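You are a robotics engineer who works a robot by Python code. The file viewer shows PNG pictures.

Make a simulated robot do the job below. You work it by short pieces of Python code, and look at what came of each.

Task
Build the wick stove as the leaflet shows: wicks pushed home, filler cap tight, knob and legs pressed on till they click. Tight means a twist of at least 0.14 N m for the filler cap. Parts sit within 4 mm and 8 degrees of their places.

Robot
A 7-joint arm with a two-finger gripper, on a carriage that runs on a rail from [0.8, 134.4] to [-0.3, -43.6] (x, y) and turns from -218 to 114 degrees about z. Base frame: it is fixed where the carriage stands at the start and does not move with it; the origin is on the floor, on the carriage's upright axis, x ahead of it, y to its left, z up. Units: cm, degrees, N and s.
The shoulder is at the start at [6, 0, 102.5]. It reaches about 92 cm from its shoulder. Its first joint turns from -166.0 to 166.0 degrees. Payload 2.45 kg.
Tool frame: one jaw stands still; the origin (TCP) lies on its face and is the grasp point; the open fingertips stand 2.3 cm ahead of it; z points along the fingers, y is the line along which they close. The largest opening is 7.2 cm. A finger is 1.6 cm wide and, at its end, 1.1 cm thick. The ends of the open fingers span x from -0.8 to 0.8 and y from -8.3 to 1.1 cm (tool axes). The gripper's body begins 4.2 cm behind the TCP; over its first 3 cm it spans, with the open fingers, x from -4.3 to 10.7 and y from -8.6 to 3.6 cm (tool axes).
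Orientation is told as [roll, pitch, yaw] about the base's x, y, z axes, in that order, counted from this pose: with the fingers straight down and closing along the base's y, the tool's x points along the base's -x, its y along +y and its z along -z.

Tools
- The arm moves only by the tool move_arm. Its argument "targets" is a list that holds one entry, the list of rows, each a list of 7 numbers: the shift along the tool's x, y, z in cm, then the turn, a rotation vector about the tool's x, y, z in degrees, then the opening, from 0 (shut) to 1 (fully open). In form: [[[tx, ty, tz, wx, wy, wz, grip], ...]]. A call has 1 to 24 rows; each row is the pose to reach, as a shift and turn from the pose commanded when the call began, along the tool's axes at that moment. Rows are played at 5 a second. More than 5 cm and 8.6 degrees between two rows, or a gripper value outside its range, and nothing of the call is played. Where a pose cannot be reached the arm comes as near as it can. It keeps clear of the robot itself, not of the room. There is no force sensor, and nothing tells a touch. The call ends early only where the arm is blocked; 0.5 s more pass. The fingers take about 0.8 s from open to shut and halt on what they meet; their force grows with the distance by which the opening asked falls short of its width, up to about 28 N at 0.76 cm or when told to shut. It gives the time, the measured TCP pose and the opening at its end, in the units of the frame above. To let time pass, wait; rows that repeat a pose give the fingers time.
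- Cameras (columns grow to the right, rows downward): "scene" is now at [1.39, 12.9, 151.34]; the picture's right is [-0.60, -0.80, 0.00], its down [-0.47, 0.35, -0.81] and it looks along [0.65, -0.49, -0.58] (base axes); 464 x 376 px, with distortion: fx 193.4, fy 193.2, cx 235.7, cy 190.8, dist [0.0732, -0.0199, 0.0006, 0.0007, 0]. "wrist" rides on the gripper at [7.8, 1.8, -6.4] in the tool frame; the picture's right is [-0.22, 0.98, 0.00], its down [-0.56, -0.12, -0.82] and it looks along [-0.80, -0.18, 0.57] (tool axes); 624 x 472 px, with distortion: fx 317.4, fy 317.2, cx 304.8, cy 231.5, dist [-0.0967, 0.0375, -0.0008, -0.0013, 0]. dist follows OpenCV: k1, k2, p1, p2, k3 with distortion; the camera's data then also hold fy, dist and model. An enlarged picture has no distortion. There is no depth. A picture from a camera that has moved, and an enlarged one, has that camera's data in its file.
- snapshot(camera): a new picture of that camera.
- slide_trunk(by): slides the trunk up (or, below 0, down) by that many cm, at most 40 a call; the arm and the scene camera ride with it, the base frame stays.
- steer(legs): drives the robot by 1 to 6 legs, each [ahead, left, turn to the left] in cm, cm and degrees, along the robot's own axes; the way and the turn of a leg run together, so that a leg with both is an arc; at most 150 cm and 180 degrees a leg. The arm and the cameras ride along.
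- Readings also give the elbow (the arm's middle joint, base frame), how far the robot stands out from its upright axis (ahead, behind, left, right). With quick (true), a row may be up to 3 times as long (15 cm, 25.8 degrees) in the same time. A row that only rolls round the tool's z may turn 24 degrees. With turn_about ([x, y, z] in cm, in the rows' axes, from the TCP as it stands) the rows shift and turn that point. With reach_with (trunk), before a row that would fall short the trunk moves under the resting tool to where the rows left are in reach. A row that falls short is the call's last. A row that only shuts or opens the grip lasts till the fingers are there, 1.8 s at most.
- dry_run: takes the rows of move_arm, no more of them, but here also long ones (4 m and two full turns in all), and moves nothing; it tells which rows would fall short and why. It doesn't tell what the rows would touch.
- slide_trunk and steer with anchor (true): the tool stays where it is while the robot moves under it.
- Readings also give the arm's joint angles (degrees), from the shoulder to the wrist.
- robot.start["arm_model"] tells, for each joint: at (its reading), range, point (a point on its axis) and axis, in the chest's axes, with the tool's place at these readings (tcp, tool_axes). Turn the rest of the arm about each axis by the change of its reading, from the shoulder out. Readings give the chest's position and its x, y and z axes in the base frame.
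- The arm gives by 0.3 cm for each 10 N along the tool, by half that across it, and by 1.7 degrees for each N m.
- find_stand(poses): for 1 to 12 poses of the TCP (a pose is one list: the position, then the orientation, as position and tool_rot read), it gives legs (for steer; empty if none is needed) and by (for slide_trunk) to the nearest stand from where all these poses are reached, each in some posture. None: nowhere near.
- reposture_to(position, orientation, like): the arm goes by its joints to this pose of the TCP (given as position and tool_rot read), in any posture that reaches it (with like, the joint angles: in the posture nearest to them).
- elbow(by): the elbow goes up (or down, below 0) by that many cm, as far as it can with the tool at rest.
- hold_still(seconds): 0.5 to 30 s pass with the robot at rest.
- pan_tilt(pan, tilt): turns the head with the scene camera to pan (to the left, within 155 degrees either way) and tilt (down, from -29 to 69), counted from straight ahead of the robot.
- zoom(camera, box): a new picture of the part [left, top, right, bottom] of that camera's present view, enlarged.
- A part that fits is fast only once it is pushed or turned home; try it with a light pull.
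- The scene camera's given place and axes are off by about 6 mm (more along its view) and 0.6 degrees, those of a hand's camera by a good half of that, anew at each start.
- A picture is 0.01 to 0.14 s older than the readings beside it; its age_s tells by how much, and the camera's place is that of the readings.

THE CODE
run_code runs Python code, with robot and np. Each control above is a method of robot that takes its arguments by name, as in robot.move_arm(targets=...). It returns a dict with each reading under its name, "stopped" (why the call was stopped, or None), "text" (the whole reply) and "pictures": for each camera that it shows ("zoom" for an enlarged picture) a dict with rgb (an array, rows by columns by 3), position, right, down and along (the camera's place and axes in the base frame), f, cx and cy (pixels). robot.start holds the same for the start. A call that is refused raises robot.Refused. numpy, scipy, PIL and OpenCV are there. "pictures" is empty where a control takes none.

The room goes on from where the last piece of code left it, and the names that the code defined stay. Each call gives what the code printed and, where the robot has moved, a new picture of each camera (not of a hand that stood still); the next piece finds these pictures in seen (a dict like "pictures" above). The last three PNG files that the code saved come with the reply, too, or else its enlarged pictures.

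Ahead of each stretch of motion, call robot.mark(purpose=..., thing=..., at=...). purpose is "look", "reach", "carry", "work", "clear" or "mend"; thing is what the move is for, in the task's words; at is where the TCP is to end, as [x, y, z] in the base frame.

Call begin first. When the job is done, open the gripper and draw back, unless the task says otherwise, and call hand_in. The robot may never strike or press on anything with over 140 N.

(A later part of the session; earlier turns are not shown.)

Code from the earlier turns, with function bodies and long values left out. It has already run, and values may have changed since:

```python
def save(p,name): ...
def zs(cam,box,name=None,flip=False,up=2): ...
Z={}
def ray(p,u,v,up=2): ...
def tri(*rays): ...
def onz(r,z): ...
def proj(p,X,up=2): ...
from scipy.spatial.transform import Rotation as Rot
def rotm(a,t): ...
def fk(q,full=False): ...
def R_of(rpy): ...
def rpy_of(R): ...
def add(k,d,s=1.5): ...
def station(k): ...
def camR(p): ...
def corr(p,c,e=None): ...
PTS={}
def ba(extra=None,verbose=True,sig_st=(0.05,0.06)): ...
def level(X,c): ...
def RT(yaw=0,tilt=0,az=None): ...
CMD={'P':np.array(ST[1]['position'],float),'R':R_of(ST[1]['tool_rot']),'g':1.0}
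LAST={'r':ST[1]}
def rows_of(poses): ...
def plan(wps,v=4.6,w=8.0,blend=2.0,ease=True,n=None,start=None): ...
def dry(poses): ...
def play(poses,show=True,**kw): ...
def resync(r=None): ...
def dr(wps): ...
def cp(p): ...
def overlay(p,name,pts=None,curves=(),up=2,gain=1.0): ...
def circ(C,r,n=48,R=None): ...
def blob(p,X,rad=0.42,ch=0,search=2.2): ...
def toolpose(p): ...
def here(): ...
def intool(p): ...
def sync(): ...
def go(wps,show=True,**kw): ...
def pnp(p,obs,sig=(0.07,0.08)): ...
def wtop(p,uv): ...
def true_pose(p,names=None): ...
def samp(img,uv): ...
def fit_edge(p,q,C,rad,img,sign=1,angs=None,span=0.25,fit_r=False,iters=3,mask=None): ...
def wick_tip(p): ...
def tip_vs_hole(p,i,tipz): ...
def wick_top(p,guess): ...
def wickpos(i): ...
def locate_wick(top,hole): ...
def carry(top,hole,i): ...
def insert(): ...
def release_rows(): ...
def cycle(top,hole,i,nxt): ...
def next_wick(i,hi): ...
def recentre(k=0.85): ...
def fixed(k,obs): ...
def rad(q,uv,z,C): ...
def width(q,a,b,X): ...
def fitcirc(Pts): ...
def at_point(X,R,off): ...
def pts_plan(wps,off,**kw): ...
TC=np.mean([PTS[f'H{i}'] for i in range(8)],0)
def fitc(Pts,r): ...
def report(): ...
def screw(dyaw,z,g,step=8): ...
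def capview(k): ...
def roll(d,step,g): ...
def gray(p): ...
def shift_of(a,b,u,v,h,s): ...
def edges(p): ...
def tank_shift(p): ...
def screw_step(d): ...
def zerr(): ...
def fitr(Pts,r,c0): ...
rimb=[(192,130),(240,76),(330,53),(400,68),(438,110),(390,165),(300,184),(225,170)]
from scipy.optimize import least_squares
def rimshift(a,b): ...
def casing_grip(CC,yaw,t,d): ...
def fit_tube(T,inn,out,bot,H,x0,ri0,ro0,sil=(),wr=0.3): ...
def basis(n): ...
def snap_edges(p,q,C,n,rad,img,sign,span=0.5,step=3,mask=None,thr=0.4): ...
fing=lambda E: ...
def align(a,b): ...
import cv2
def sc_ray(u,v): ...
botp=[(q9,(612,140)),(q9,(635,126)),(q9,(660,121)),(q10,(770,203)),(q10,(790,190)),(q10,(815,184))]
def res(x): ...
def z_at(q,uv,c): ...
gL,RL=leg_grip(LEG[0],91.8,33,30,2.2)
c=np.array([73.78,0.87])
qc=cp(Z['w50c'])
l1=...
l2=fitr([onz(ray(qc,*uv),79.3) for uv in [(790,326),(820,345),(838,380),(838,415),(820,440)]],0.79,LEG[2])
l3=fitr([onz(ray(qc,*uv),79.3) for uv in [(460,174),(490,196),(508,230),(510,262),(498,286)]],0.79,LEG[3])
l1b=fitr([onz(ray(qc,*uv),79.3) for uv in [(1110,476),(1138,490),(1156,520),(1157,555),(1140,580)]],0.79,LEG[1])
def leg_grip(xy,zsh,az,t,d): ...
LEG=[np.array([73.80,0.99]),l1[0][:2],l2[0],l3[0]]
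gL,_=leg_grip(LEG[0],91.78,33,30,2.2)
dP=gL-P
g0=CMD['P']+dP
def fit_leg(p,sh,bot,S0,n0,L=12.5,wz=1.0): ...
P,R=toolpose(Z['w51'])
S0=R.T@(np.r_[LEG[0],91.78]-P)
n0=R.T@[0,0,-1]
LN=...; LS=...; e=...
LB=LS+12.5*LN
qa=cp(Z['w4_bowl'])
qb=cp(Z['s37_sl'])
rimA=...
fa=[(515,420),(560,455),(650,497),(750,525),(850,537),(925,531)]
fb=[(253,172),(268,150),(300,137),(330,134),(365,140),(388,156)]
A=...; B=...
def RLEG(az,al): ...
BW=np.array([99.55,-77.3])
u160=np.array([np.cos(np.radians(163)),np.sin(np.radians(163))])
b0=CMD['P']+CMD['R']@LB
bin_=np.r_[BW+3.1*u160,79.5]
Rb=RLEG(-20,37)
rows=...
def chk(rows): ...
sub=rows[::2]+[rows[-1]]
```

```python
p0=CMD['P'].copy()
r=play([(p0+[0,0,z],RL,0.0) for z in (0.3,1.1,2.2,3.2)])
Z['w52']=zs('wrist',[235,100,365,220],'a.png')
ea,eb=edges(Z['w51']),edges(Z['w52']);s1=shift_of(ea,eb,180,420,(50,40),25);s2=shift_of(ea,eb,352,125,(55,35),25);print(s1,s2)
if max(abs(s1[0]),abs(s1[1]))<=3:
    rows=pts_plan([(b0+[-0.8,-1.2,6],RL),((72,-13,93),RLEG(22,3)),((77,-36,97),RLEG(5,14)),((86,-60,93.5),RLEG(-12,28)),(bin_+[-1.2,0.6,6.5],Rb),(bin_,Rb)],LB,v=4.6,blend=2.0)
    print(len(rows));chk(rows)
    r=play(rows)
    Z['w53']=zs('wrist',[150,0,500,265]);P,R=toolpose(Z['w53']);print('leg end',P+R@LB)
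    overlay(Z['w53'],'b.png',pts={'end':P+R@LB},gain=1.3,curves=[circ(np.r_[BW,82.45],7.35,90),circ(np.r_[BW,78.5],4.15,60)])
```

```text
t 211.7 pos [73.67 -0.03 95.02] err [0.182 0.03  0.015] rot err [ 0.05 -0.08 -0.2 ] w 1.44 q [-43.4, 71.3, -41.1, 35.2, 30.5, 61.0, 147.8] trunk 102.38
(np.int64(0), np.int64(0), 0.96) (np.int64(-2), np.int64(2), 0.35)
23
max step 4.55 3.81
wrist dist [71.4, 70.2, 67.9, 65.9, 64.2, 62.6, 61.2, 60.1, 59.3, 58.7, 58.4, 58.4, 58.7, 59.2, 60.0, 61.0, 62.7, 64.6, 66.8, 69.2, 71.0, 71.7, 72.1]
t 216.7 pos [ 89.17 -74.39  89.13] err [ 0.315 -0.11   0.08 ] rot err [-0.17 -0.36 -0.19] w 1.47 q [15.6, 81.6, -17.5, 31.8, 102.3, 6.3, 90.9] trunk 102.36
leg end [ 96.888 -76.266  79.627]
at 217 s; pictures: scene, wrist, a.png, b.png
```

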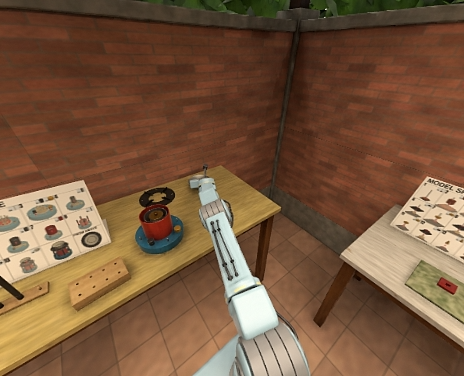

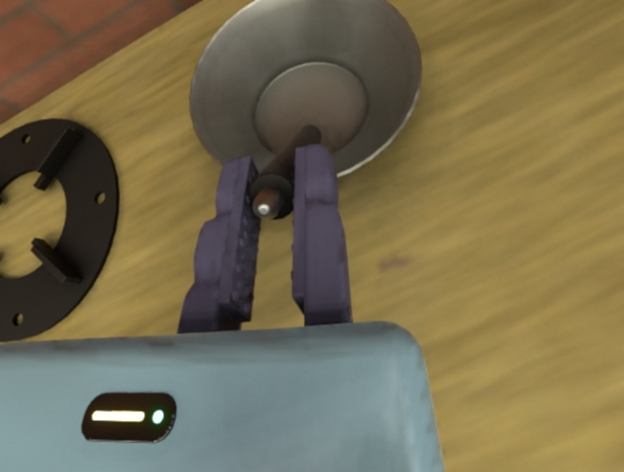

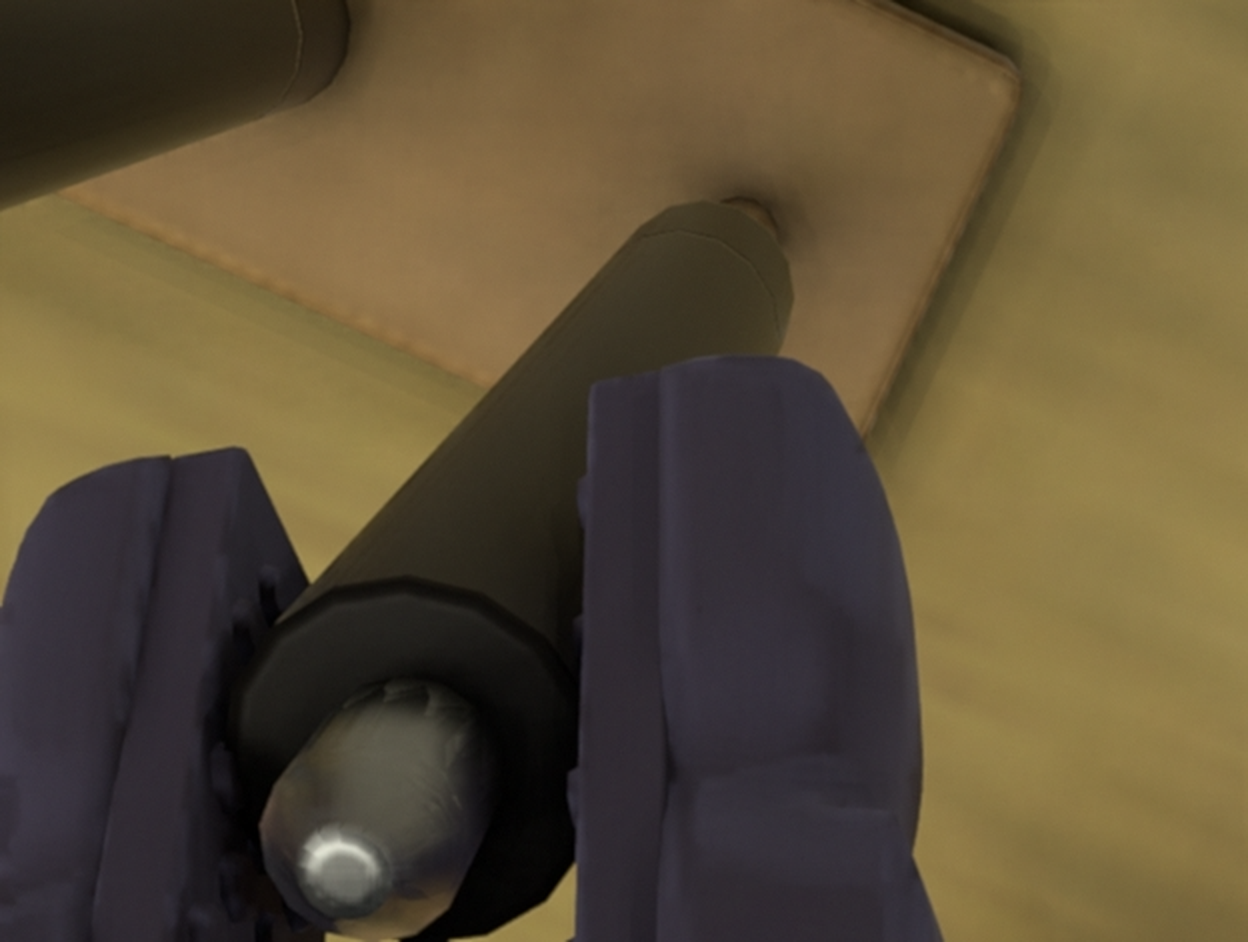

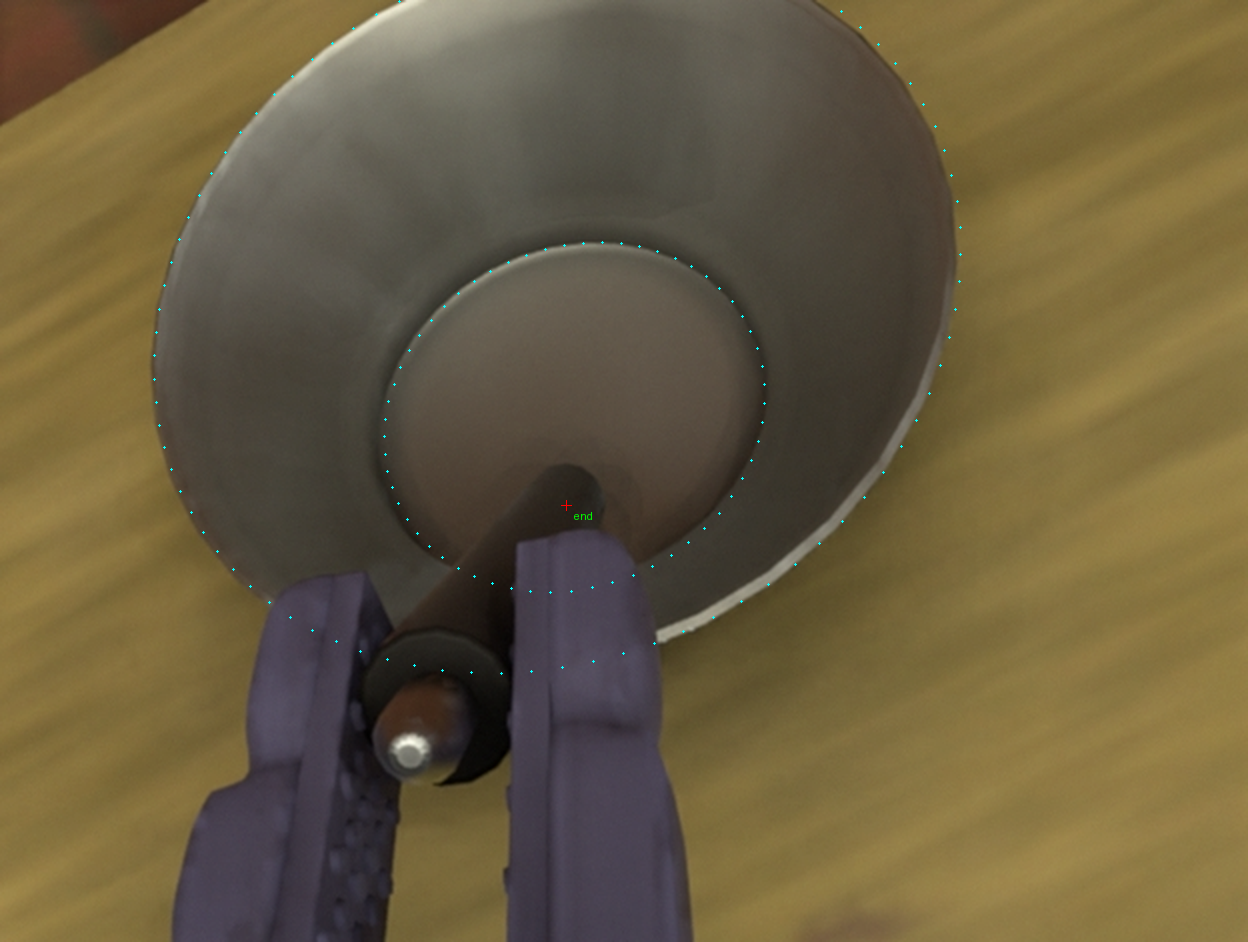

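```python
bend=np.array([63.5,-89.1,79.05])
Re=RLEG(-32,3)
robot.mark(purpose='work',thing='bowl (draw it within reach)',at=[round(float(v),1) for v in bend-Re@LB])
b0=CMD['P']+CMD['R']@LB
rows=pts_plan([((94.6,-76.2,79.42),RLEG(-20.5,34)),((88,-78.5,79.3),RLEG(-23,25)),(bend,Re)],LB,v=2.6,blend=2.0)
rows=[(CMD['P']+0.4*(rows[0][0]-CMD['P']),CMD['R'],0.0)]+rows
print(len(rows),[round(float((P_+R_@LB)[2]),2) for P_,R_,g in rows]);chk(rows);rr=dry(rows)
if 'every' in rr['text']:
    r=play(rows)
    Z['w54']=zs('wrist',[150,0,500,265]);P,R=toolpose(Z['w54']);print('leg end',P+R@LB)
    BW2=np.array([67,-88.])
    overlay(Z['w54'],'a.png',pts={'end':P+R@LB},gain=1.3,curves=[circ(np.r_[BW2,82.45],7.35,90),circ(np.r_[BW2,78.5],4.15,60)])
    Z['s54']=zs('scene',[135,180,180,217]);overlay(Z['s54'],'b.png',gain=2)
```

```text
17 [79.56, 79.47, 79.42, 79.37, 79.32, 79.29, 79.26, 79.24, 79.22, 79.19, 79.17, 79.15, 79.12, 79.1, 79.07, 79.06, 79.05]
max step 2.27 3.46
wrist dist [71.9, 71.6, 70.8, 69.8, 69.0, 68.2, 67.3, 66.4, 65.7, 65.0, 64.4, 63.9, 63.5, 63.1, 62.9, 62.7, 62.7]
every row is in reach
t 220.5 pos [ 62.08 -89.04  91.65] err [ 0.015 -0.061  0.216] rot err [ 0.28 -0.18  0.22] w 1.47 q [21.8, 57.8, -34.2, 74.7, 56.7, 37.4, 116.6] trunk 102.48
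leg end [ 63.772 -88.879  79.251]
at 220 s; pictures: scene, wrist, a.png, b.png
```

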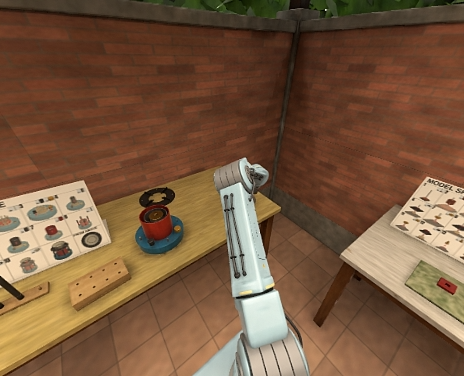

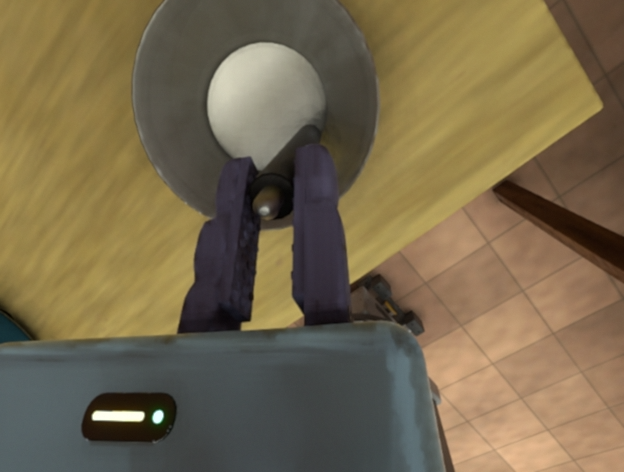

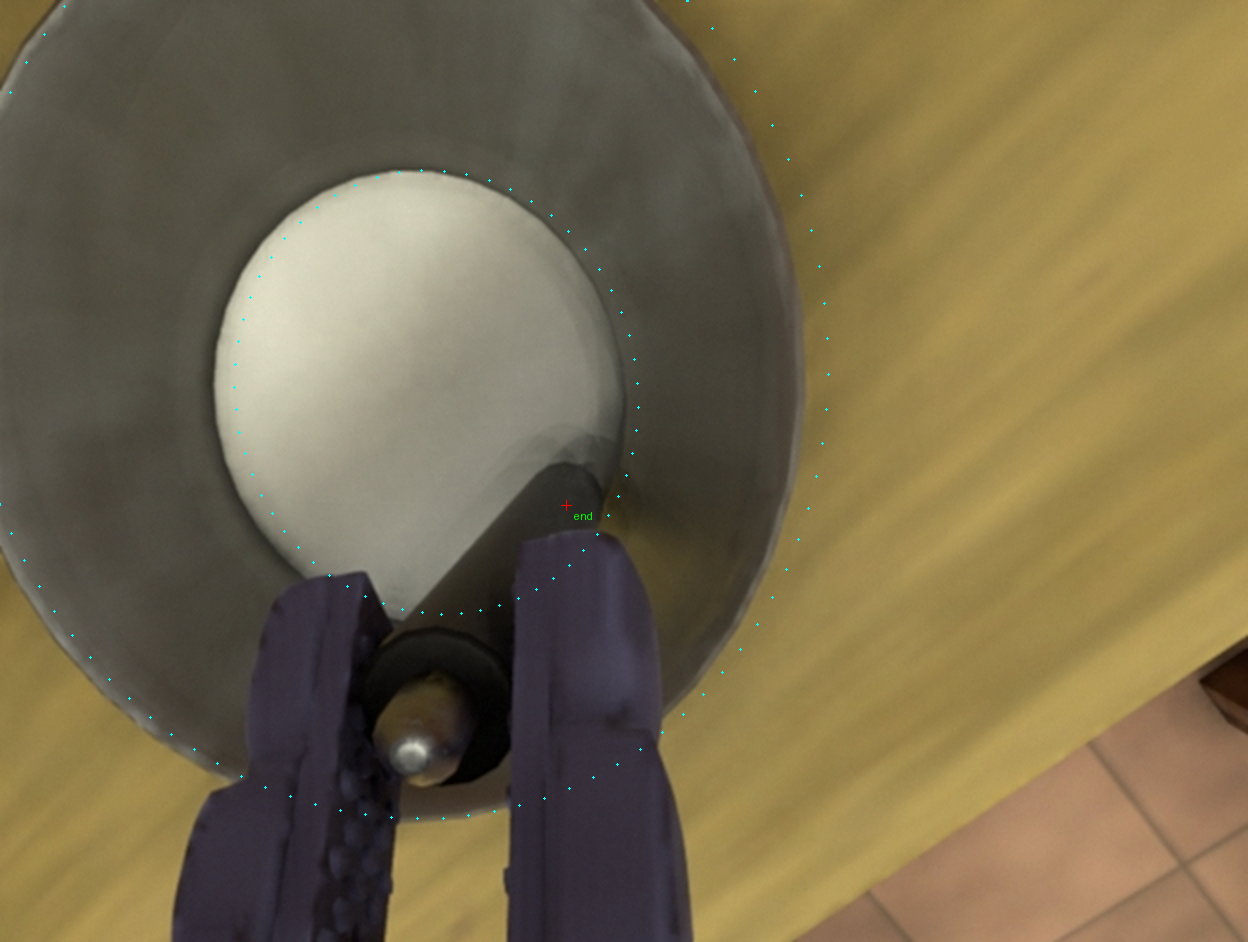

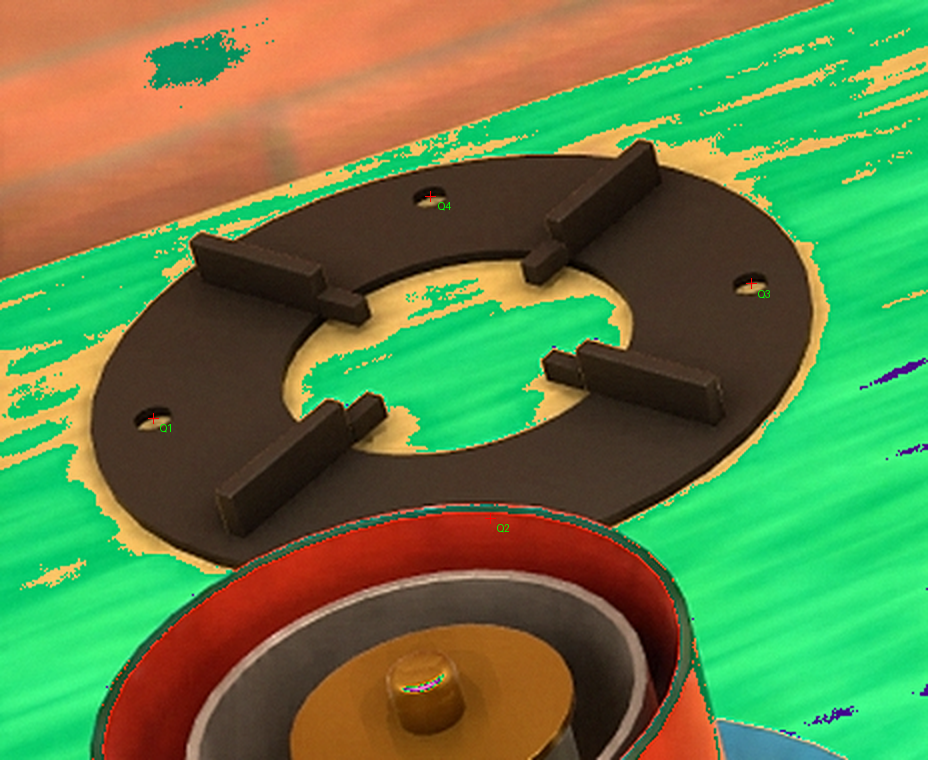

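```python
q=cp(Z['w54'])
print('bowl',fitcirc([onz(ray(q,*uv),78.5) for uv in [(214,385),(228,295),(290,215),(410,170),(520,200),(600,295),(625,400),(612,480),(250,515),(305,577)]]),fitcirc([onz(ray(q,*uv),82.45) for uv in [(0,82),(55,5),(660,3),(745,120),(797,275),(802,430),(770,565),(700,685),(440,821),(222,780),(100,690),(2,555)]]))
PC=np.mean([PTS[k] for k in ('Q1','Q2','Q3','Q4')],0)[:2]
def U(a): return np.array([np.cos(np.radians(a)),np.sin(np.radians(a)),0])
def legend(low,az,al): return np.array(low,float)+0.79*(np.cos(np.radians(al))*U(az)+[0,0,np.sin(np.radians(al))])
Rp=RLEG(16,39);pin_=legend(np.r_[PC,78.15]+3.9*U(174),16,39);print(PC,pin_)
b0=CMD['P']+CMD['R']@LB
rows=pts_plan([(b0+[1.2,0.5,5.2],RLEG(-31,5)),((80,-73,87.5),RLEG(-12,20)),(pin_+[-2.2,-2.2,4.2],RLEG(14,38)),(pin_+[0,0,1.8],Rp),(pin_,Rp)],LB,v=4.0,blend=1.5)
chk(rows)
rim=circ(np.r_[TC[:2]+[0,0.2],93.5],6.05,60);sh=np.array([5.67,-43.3,102.4])
def segd(X,a,b):
    t=np.clip(((X-a)@(b-a))/((b-a)@(b-a)),0,1);return np.linalg.norm(X-(a+t[:,None]*(b-a)),axis=1).min()
print([round(float(min(segd(rim,sh,P_-18.2*R_[:,2]),segd(rim,P_,P_-18.2*R_[:,2]))),1) for P_,R_,g in rows])
print(len(rows));rr=dry(rows)
```

```text
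bowl (array([ 67.199, -87.692,   4.251]), np.float64(0.043476434621476656)) (array([ 67.154, -87.685,   7.362]), np.float64(0.03211469975326242))
[104.155 -50.806] [100.866 -50.229  78.647]
max step 3.52 4.29
wrist dist [62.7, 62.8, 62.5, 62.0, 61.8, 61.7, 61.8, 62.1, 62.5, 63.1, 64.0, 65.1, 66.4, 68.0, 69.7, 71.7, 72.7, 72.9]
[40.2, 40.5, 39.6, 36.7, 33.8, 31.1, 28.5, 26.1, 23.7, 21.4, 19.3, 17.4, 15.7, 14.2, 13.0, 10.9, 9.5, 9.2]
18
every row is in reach
at 220 s; pictures: scene, wrist
```

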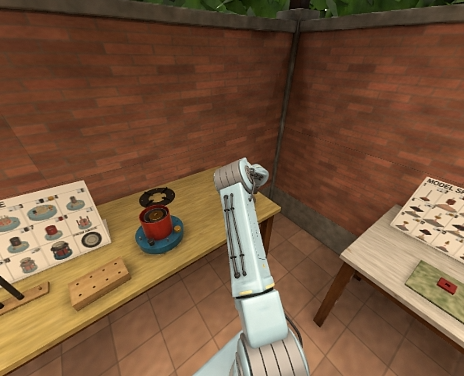

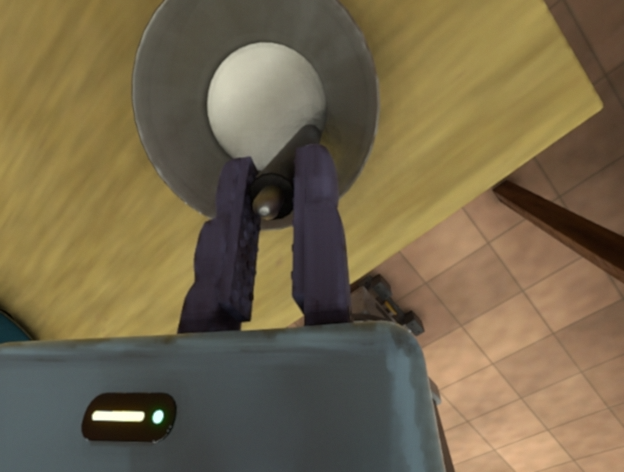

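```python
BW2=np.array([67.17,-87.69])
robot.mark(purpose='reach',thing='top plate (with the leg, to draw it within reach)',at=[round(float(v),1) for v in pin_-Rp@LB])
r=play(rows)
Z['w55']=zs('wrist',[150,0,500,265]);P,R=toolpose(Z['w55']);e_=P+R@LB;n_=R@LN;print('leg end',e_,'lowest z',e_[2]-0.79*np.hypot(*n_[:2]))
Rr=R_of(r['tool_rot']);e2=np.array(r['position'])+Rr@LB;print('by reading',e2[2]-0.79*np.hypot(*(Rr@LN)[:2]))
overlay(Z['w55'],'a.png',pts={'end':e_,**{k:PTS[k] for k in ('Q1','Q2','Q3','Q4')}},gain=1.8,curves=[circ(np.r_[PC,78.4],5.0,60),circ(np.r_[PC,78.4],10.5,90)])
Z['s55']=zs('scene',[135,180,180,217]);overlay(Z['s55'],'b.png',gain=1.6,pts={'end':e_})
```

```text
t 224.6 pos [ 93.08 -52.96  88.1 ] err [0.026 0.194 0.187] rot err [-0.01 -0.11 -0.19] w 1.47 q [9.9, 84.7, -4.6, 26.2, 82.5, 31.0, 76.4] trunk 102.48
leg end [100.87  -50.055  78.905] lowest z 78.40772329242644
by reading 78.3502995033699
at 225 s; pictures: scene, wrist, a.png, b.png
```

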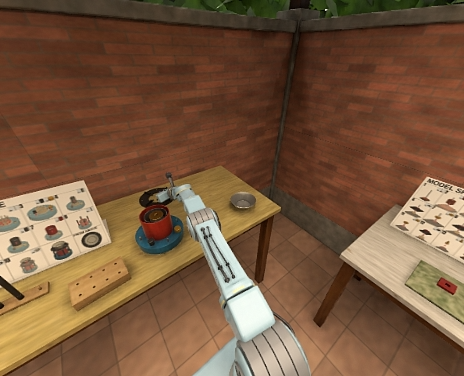

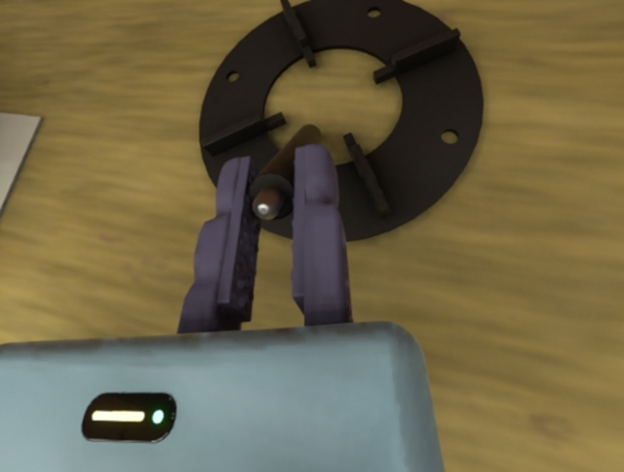

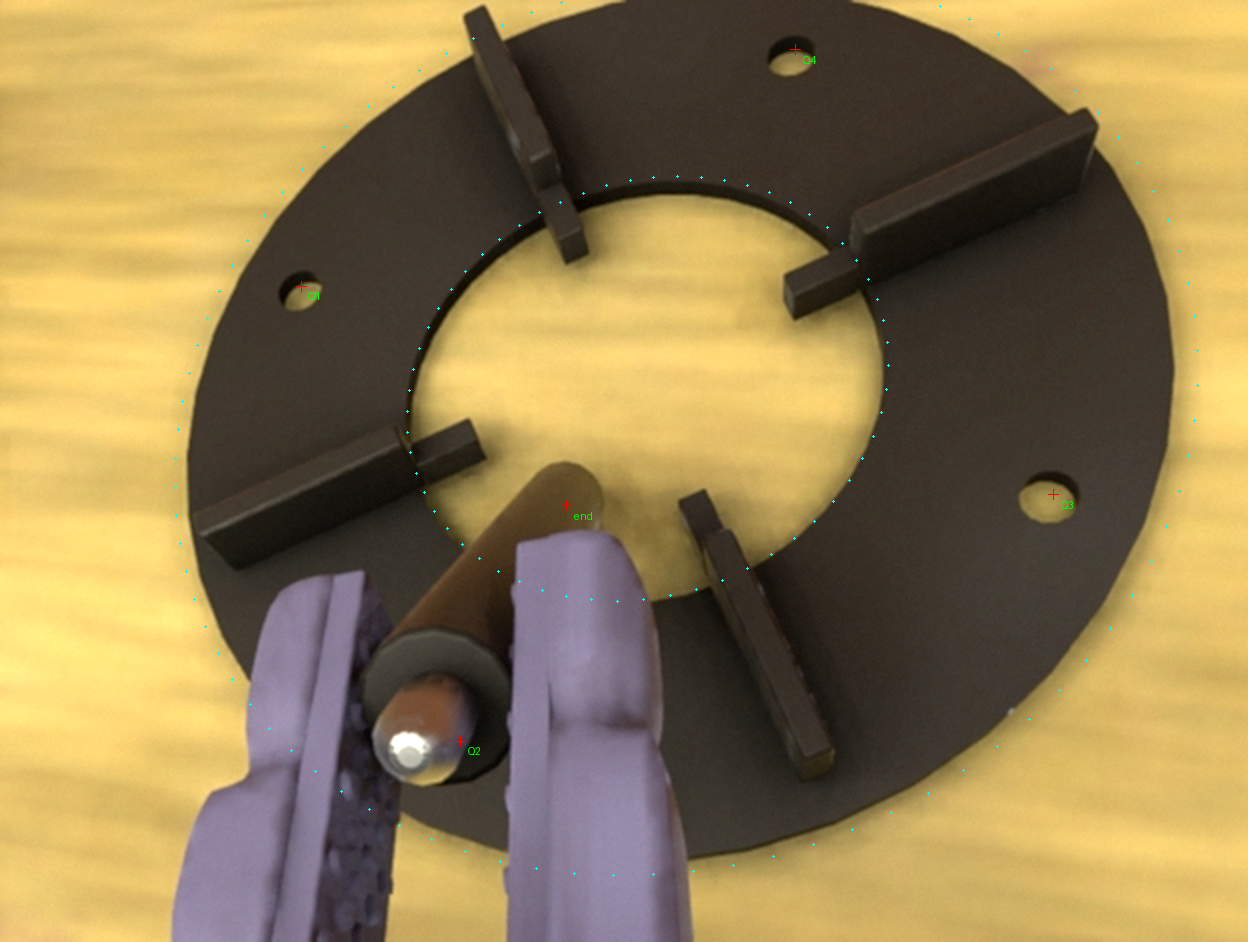

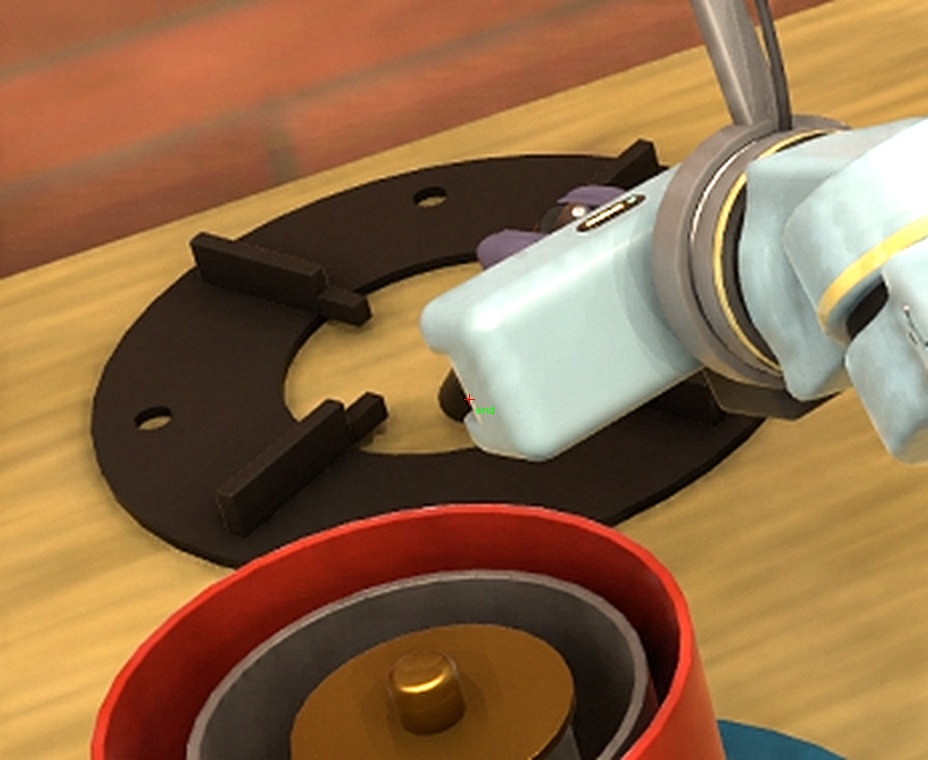

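```python
ZL=77.93
def lowfix(rows,z):
    out=[]
    for P_,R_,g in rows:
        e=P_+R_@LB;n=R_@LN;out.append((P_+[0,0,z-(e[2]-0.79*np.hypot(*n[:2]))],R_,g))
    return out
b0=CMD['P']+CMD['R']@LB;Re=RLEG(-18,10);pend=np.array([78.0,-73.2,78.1])
robot.mark(purpose='work',thing='top plate (draw it within reach)',at=[round(float(v),1) for v in pend-Re@LB])
rows=[(CMD['P']+0.3*U(205),CMD['R'],0.0),(CMD['P']+0.9*U(207),CMD['R'],0.0)]
rows+=pts_plan([(b0+5*U(214),RLEG(11,35)),(pend,Re)],LB,v=2.4,blend=2.0,start=(b0+0.9*U(207),CMD['R'],0.0))
rows=lowfix(rows,ZL);chk(rows)
print([round(float(min(segd(rim,sh,P_-18.2*R_[:,2]),segd(rim,P_,P_-18.2*R_[:,2]))),1) for P_,R_,g in rows])
print(len(rows));rr=dry(rows)
if 'every' in rr['text']:
    r=play(rows)
    Z['w56']=zs('wrist',[60,0,460,302]);P,R=toolpose(Z['w56']);e_=P+R@LB;n_=R@LN;print('leg end',e_,'lowest z',e_[2]-0.79*np.hypot(*n_[:2]))
    overlay(Z['w56'],'a.png',pts={'end':e_},gain=1.8,curves=[circ([81,-70.5,78.4],5.0,60),circ([81,-70.5,78.4],10.15,90)])
```

```text
max step 1.9 3.37
wrist dist [72.7, 72.3, 71.7, 70.6, 69.3, 68.3, 67.4, 66.6, 66.0, 65.4, 64.9, 64.5, 64.2, 63.9, 63.8, 63.8, 63.8, 63.8]
[9.3, 9.7, 9.8, 10.1, 10.8, 11.5, 12.3, 13.1, 14.1, 15.1, 16.2, 17.4, 18.6, 19.9, 21.2, 22.6, 23.5, 24.0]
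18
every row is in reach
t 228.5 pos [ 75.18 -72.88  90.36] err [0.028 0.086 0.157] rot err [-0.08 -0.5   0.17] w 1.47 q [10.9, 59.2, -24.4, 72.0, 63.7, 24.6, 114.3] trunk 102.48
leg end [ 78.25  -72.994  78.25 ] lowest z 78.10711725892193
at 229 s; pictures: scene, wrist, a.png
```

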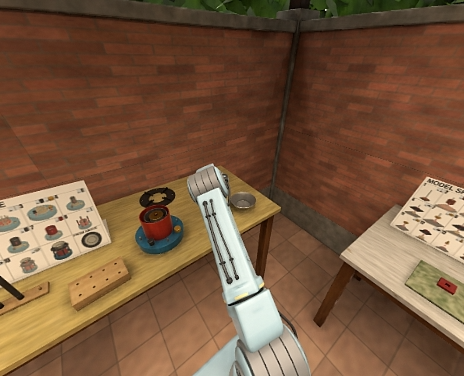

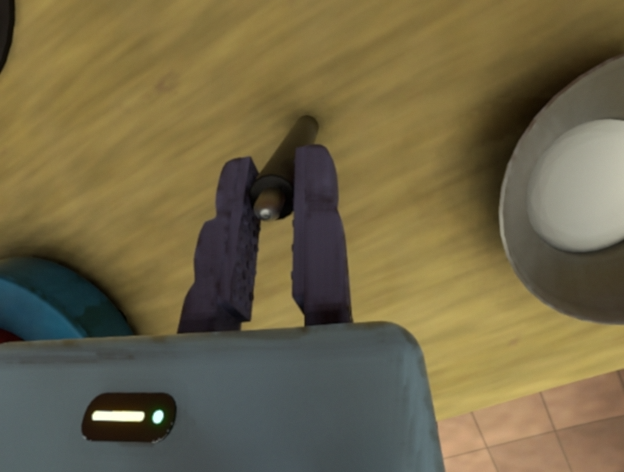

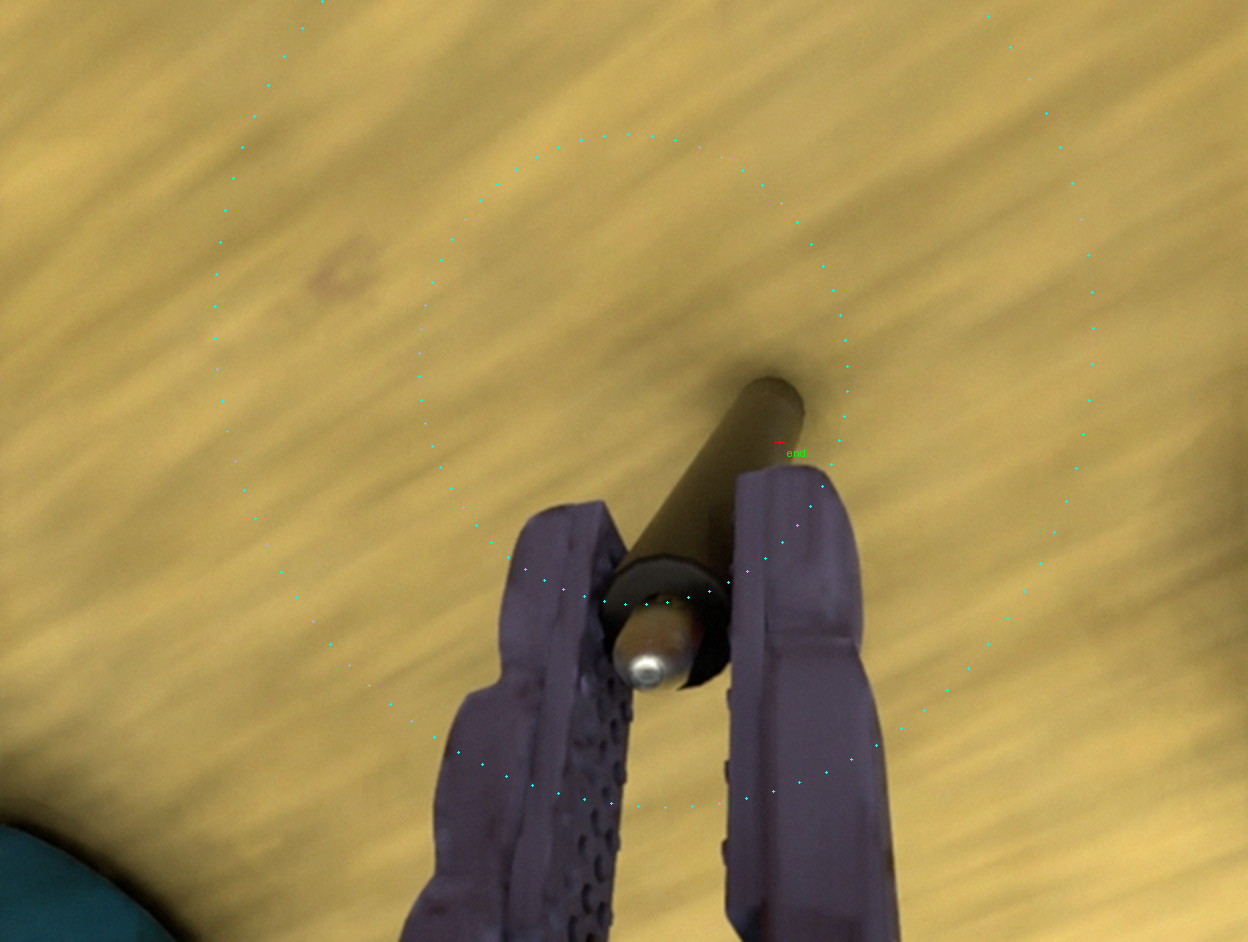

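```python
Z['s56']=zs('scene',[135,180,180,217]);overlay(Z['s56'],'b.png',gain=1.6)
Z['w56b']=zs('wrist',[235,100,365,220],'a.png')
```

```text
at 229 s; pictures: b.png, a.png
```

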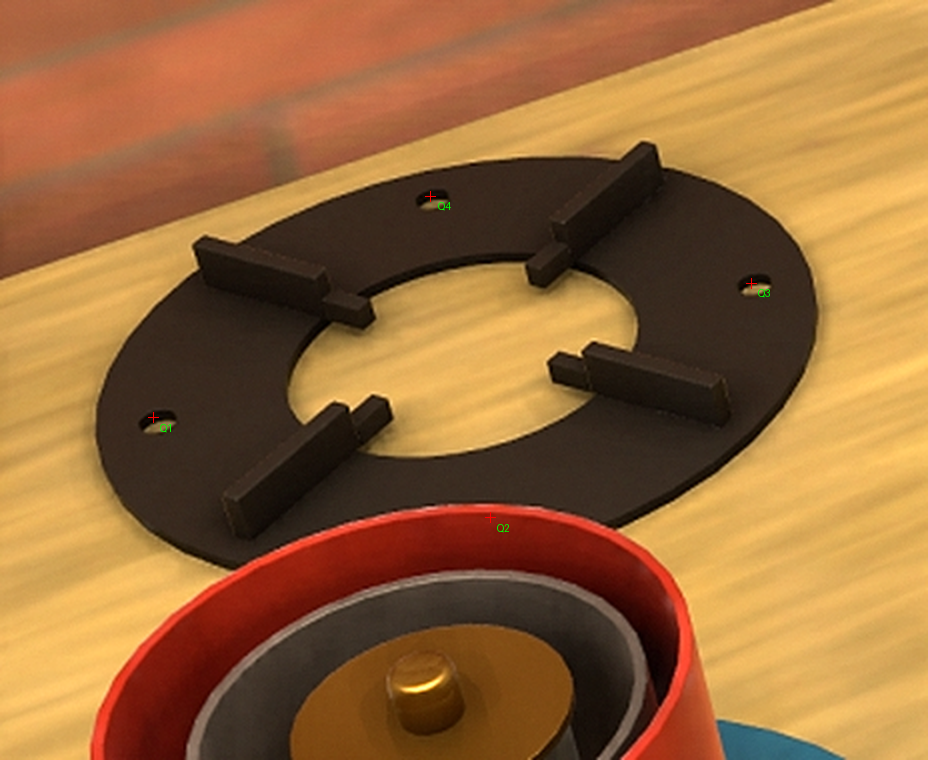

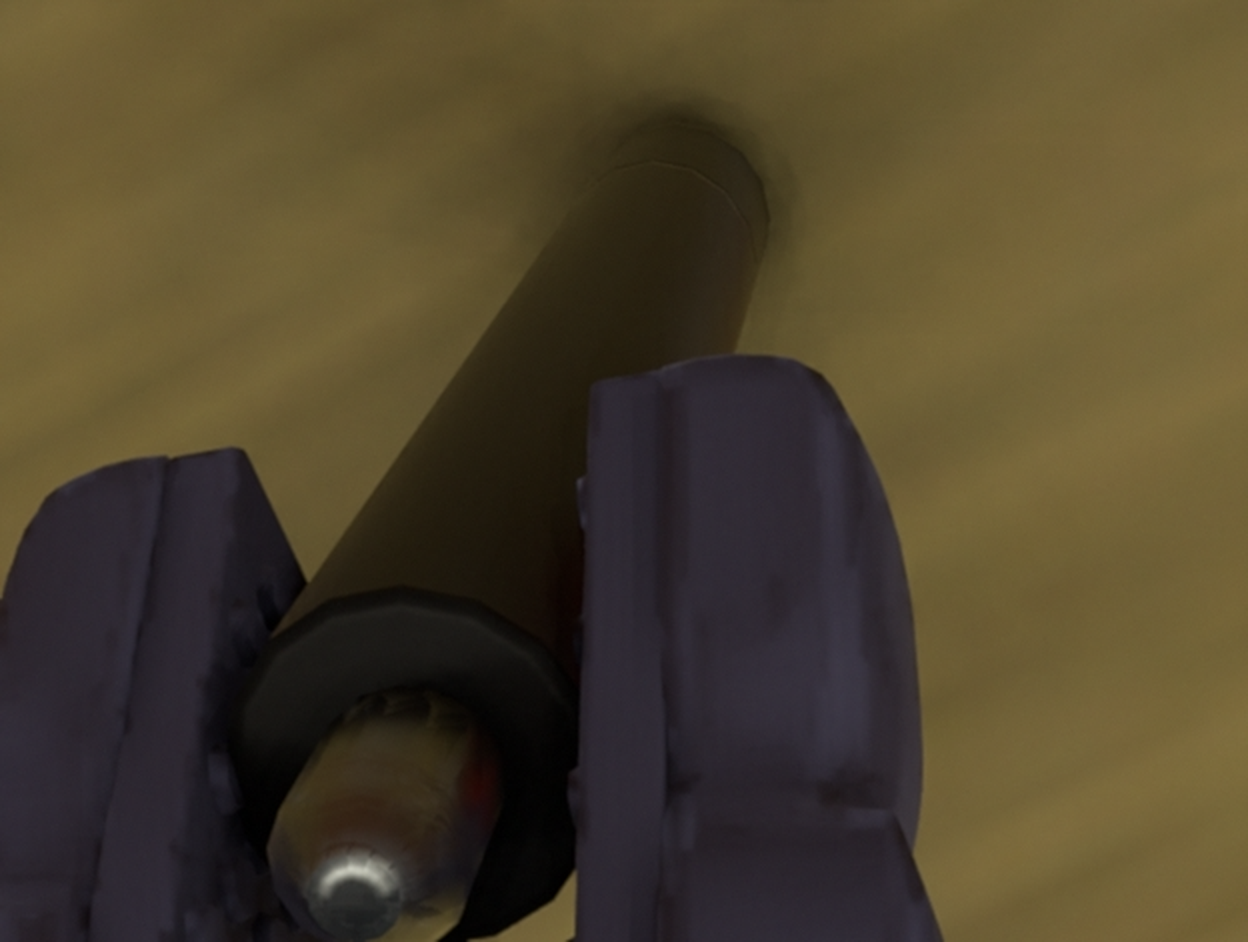

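```python
LS,LN,e=fit_leg(Z['w56b'],[(234,710),(246,672),(275,632),(335,598),(402,587),(478,603),(545,645),(548,902),(482,938)],[(625,138),(650,124),(678,120),(710,128),(740,147),(760,178),(770,215),(765,250)],LS,LN)
LB=LS+12.5*LN;TL=np.degrees(np.arctan2(-LN[0],LN[2]));print(LS,LN,LB,e,TL)
q5=cp(Z['w55']);qs5=cp(Z['s55']);qs6=cp(Z['s56']);qs4=cp(Z['s54'])
# plate features: wrist (before the pull) against scene (before the pull)
feat={'tab31 top L':((784,275),(525,262)),'rib301 outer top':((1090,112),(645,141))}
qa=cp(Z['w26_plate'])
print('tab211 top inner corners',tri([ray(q5,680,499),ray(qa,403,549)]) if False else '')
for nm,a,b in [('tab211 left-top',(680,499),(546,358)),('tab211 right-top',(706,490),(555,351)),('rib211 in left-top',(706,537),(579,350)),('rib211 in right-top',(728,528),(588,342)),('rib211 out left-top',(803,765),(709,386)),('rib211 out right-top',(834,752),(719,378))]:
    print(nm,tri([ray(q5,*a),ray(qs4,*b)]))
# shift of the plate in the scene pictures
a,b=edges(Z['s54']),edges(Z['s56'])
A=gray(Z['s54']);B=gray(Z['s56'])
for u,v in ((77,209),(215,98),(375,142),(280,185),(210,335)):
    h=14;t=A[v-h:v+h,u-h:u+h].astype(np.float32);w=B[v-h:v+h,u-h:u+h].astype(np.float32);d_,_=cv2.phaseCorrelate(t.copy(),w.copy(),cv2.createHanningWindow((2*h,2*h),cv2.CV_32F))
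    print((u,v),np.round(d_,2),(onz(ray(qs6,u+d_[0],v+d_[1],1),78.4)-onz(ray(qs4,u,v,1),78.4)).round(2))
Hs=[onz(ray(q5,*uv),78.4) for uv in ((300,290),(791,55),(1049,497))];print(np.round(Hs,2),(Hs[0]+Hs[2])/2)
```

```text
[ 0.545 -0.622  0.252] [-0.456 -0.011  0.89 ] [-5.151 -0.756 11.378] 0.02154851220607812 27.111254190471268
tab211 top inner corners 
Traceback (most recent call last):
  File "code117", line 9, in <module>
    print(nm,tri([ray(q5,*a),ray(qs4,*b)]))
             ~~~^^^^^^^^^^^^^^^^^^^^^^^^^^
  File "code6", line 8, in tri
    M=np.eye(3)-np.outer(d,d);A+=M;b+=M@o
      ~~~~~~~~~^~~~~~~~~~~~~~
ValueError: operands could not be broadcast together with shapes (3,3) (6,6)
at 229 s; pictures: none, as the robot has not moved
```

```python
for nm,a,b in [('tab211 left-top',(680,499),(546,358)),('tab211 right-top',(706,490),(555,351)),('rib211 in left-top',(706,537),(579,350)),('rib211 in right-top',(728,528),(588,342)),('rib211 out left-top',(803,765),(709,386)),('rib211 out right-top',(834,752),(719,378))]:
    print(nm,tri(ray(q5,*a),ray(qs4,*b)))
A=gray(Z['s54']);B=gray(Z['s56'])
for u,v in ((77,209),(215,98),(375,142),(280,185),(185,207)):
    h=14;t=A[v-h:v+h,u-h:u+h].astype(np.float32);w=B[v-h:v+h,u-h:u+h].astype(np.float32);d_,_=cv2.phaseCorrelate(t.copy(),w.copy(),cv2.createHanningWindow((2*h,2*h),cv2.CV_32F))
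    print((u,v),np.round(d_,2),(onz(ray(qs6,u+d_[0],v+d_[1],1),78.4)-onz(ray(qs4,u,v,1),78.4)).round(2))
Hs=[onz(ray(q5,*uv),78.4) for uv in ((300,290),(791,55),(1049,497))];print(np.round(Hs,2),(Hs[0]+Hs[2])/2)
```

```text
tab211 left-top (array([100.898, -52.396,  79.375]), np.float64(0.03961580912980433))
tab211 right-top (array([101.234, -52.799,  79.23 ]), np.float64(0.003149259881641493))
rib211 in left-top (array([ 99.829, -53.111,  80.002]), np.float64(0.03878814071531408))
rib211 in right-top (array([100.044, -53.468,  79.998]), np.float64(0.03294496220017923))
rib211 out left-top (array([ 95.794, -55.423,  80.112]), np.float64(0.04528227733361957))
rib211 out right-top (array([ 96.134, -55.865,  79.987]), np.float64(0.021828729442688422))
(77, 209) [1.78 1.72] [-0.24 -0.03  0.  ]
(215, 98) [1.07 0.91] [-0.16 -0.01  0.  ]
(375, 142) [1.8  1.09] [-0.19 -0.03  0.  ]
(280, 185) [2.66 0.62] [-0.17 -0.1   0.  ]
(185, 207) [2.36 1.21] [-0.21 -0.06  0.  ]
[[106.08 -42.54  78.4 ]
 [112.29 -52.76  78.4 ]
 [102.05 -58.98  78.4 ]] [104.067 -50.762  78.4  ]
at 229 s; pictures: none, as the robot has not moved
```

```python
def RLEG(az,al): return RT(az-180,TL+al,az)
def hook(tab,pull,az,al,zlow,zt=79.25):
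    """leg's end centre such that its side touches the tab's top edge at 'tab'"""
    a=0.79/np.cos(np.radians(al));b=0.79;u=U(az+180);v=U(az+270);d=U(pull);c_,s_=d@u,d@v
    sup=(a*a*c_*u+b*b*s_*v)/np.hypot(a*c_,b*s_);Sc=np.r_[tab[:2],zt]-sup
    R=RLEG(az,al);n=R@LN;zc=zlow+0.79*np.hypot(*n[:2]);return Sc+n*(zc-zt)/n[2],R
TAB=np.array([100.88,-52.65,79.25]);RD=210.6
for az,al in ((12,47),(12,49),(10,47),(14,49),(14,51)):
    B_,R_=hook(TAB-0.45*U(RD),RD,az,al,78.15);P_=B_-R_@LB;W=P_-18.2*R_[:,2]
    print(az,al,B_.round(2),W.round(1),np.linalg.norm(W-sh).round(2),segd(rim,sh,W).round(1),segd(rim,P_,W).round(1))
AZ,AL=12,48
hin,Rh=hook(TAB-0.45*U(RD)-[0.05,0.15,0],RD,AZ,AL,78.15)
b0=CMD['P']+CMD['R']@LB
rows=pts_plan([(b0+[1.5,1.0,3.5],RLEG(-15,13)),(hin+[-9,-7,5.5],RLEG(4,38)),(hin+[-1.2,-0.8,3.6],Rh),(hin+[0,0,1.6],Rh),(hin,Rh)],LB,v=3.8,blend=1.2)
chk(rows);print([round(float(min(segd(rim,sh,P_-18.2*R_[:,2]),segd(rim,P_,P_-18.2*R_[:,2]))),1) for P_,R_,g in rows]);print([np.round(P_+R_@LB,1).tolist() for P_,R_,g in rows[-6:]])
rr=dry(rows)
```

```text
12 47 [102.88 -51.89  78.73] [ 76.6 -58.3  91.8] 73.25 9.5 11.4
12 49 [102.95 -51.88  78.75] [ 76.2 -58.3  90.8] 73.06 9.7 11.6
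10 47 [102.89 -51.93  78.73] [ 76.4 -57.4  91.8] 72.89 8.7 10.6
14 49 [102.94 -51.84  78.75] [ 76.5 -59.2  90.8] 73.47 10.4 12.5
14 51 [103.01 -51.83  78.76] [ 76.1 -59.3  89.9] 73.34 10.7 12.7
max step 3.3 6.08
wrist dist [64.2, 65.0, 64.8, 64.6, 64.8, 65.2, 66.0, 67.6, 69.6, 71.8, 72.9, 73.1]
[24.0, 23.9, 22.1, 20.1, 18.2, 16.5, 15.0, 13.7, 12.4, 10.6, 9.7, 9.7]
[[93.3, -59.6, 84.1], [96.2, -57.2, 83.7], [99.0, -54.9, 83.0], [101.8, -52.8, 82.0], [102.8, -52.1, 79.9], [102.9, -52.0, 78.7]]
every row is in reach
at 229 s; pictures: scene, wrist
```

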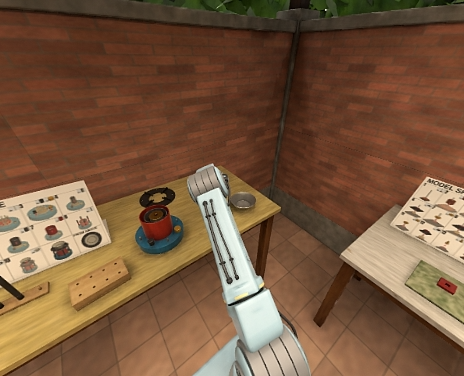

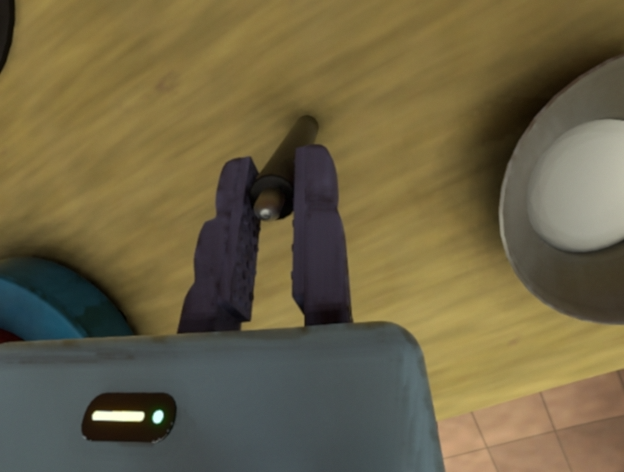

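```python
AZ,AL=10.5,48
hin,Rh=hook(TAB-0.45*U(RD)-[0.05,0.15,0],RD,AZ,AL,78.15)
robot.mark(purpose='mend',thing='top plate (hook its tab with the leg)',at=[round(float(v),1) for v in hin-Rh@LB])
rows=pts_plan([(b0+[1.5,1.0,3.5],RLEG(-15,13)),(hin+[-9,-7,5.5],RLEG(3,38)),(hin+[-1.0,-0.7,3.6],Rh),(hin+[0,0,1.8],Rh),(hin+[0,0,0.4],Rh)],LB,v=3.7,blend=1.2)+[(hin-Rh@LB,Rh,0.0)]
r=play(rows)
Z['w57']=zs('wrist',[235,60,395,181]);P,R=toolpose(Z['w57']);e_=P+R@LB;n_=R@LN;print('leg end',e_,hin,'lowest z',e_[2]-0.79*np.hypot(*n_[:2]))
e1,e2=basis(n_);RLg=np.stack([e1,e2,n_],1)
overlay(Z['w57'],'a.png',pts={'end':e_,'tab':TAB,'rib':TAB+1.2*U(RD)+[0,0,0.75],'out':TAB+5.8*U(RD)+[0,0,0.75]},gain=1.8,curves=[circ([103.88,-50.81,78.4],5.0,60),circ(e_,0.79,24,RLg)])
Z['s57']=zs('scene',[135,180,180,217]);overlay(Z['s57'],'b.png',gain=1.6,pts={'end':e_,'tab':TAB},curves=[circ(e_,0.79,24,RLg)])
```

```text
t 231.7 pos [ 93.55 -54.42  86.88] err [0.053 0.152 0.242] rot err [-0.15  0.09  0.12] w 1.47 q [10.3, 86.8, -2.3, 26.5, 103.5, 26.5, 58.0] trunk 102.36
leg end [103.006 -51.895  78.778] [102.869 -52.065  78.737] lowest z 78.19084015579772
at 232 s; pictures: scene, wrist, a.png, b.png
```

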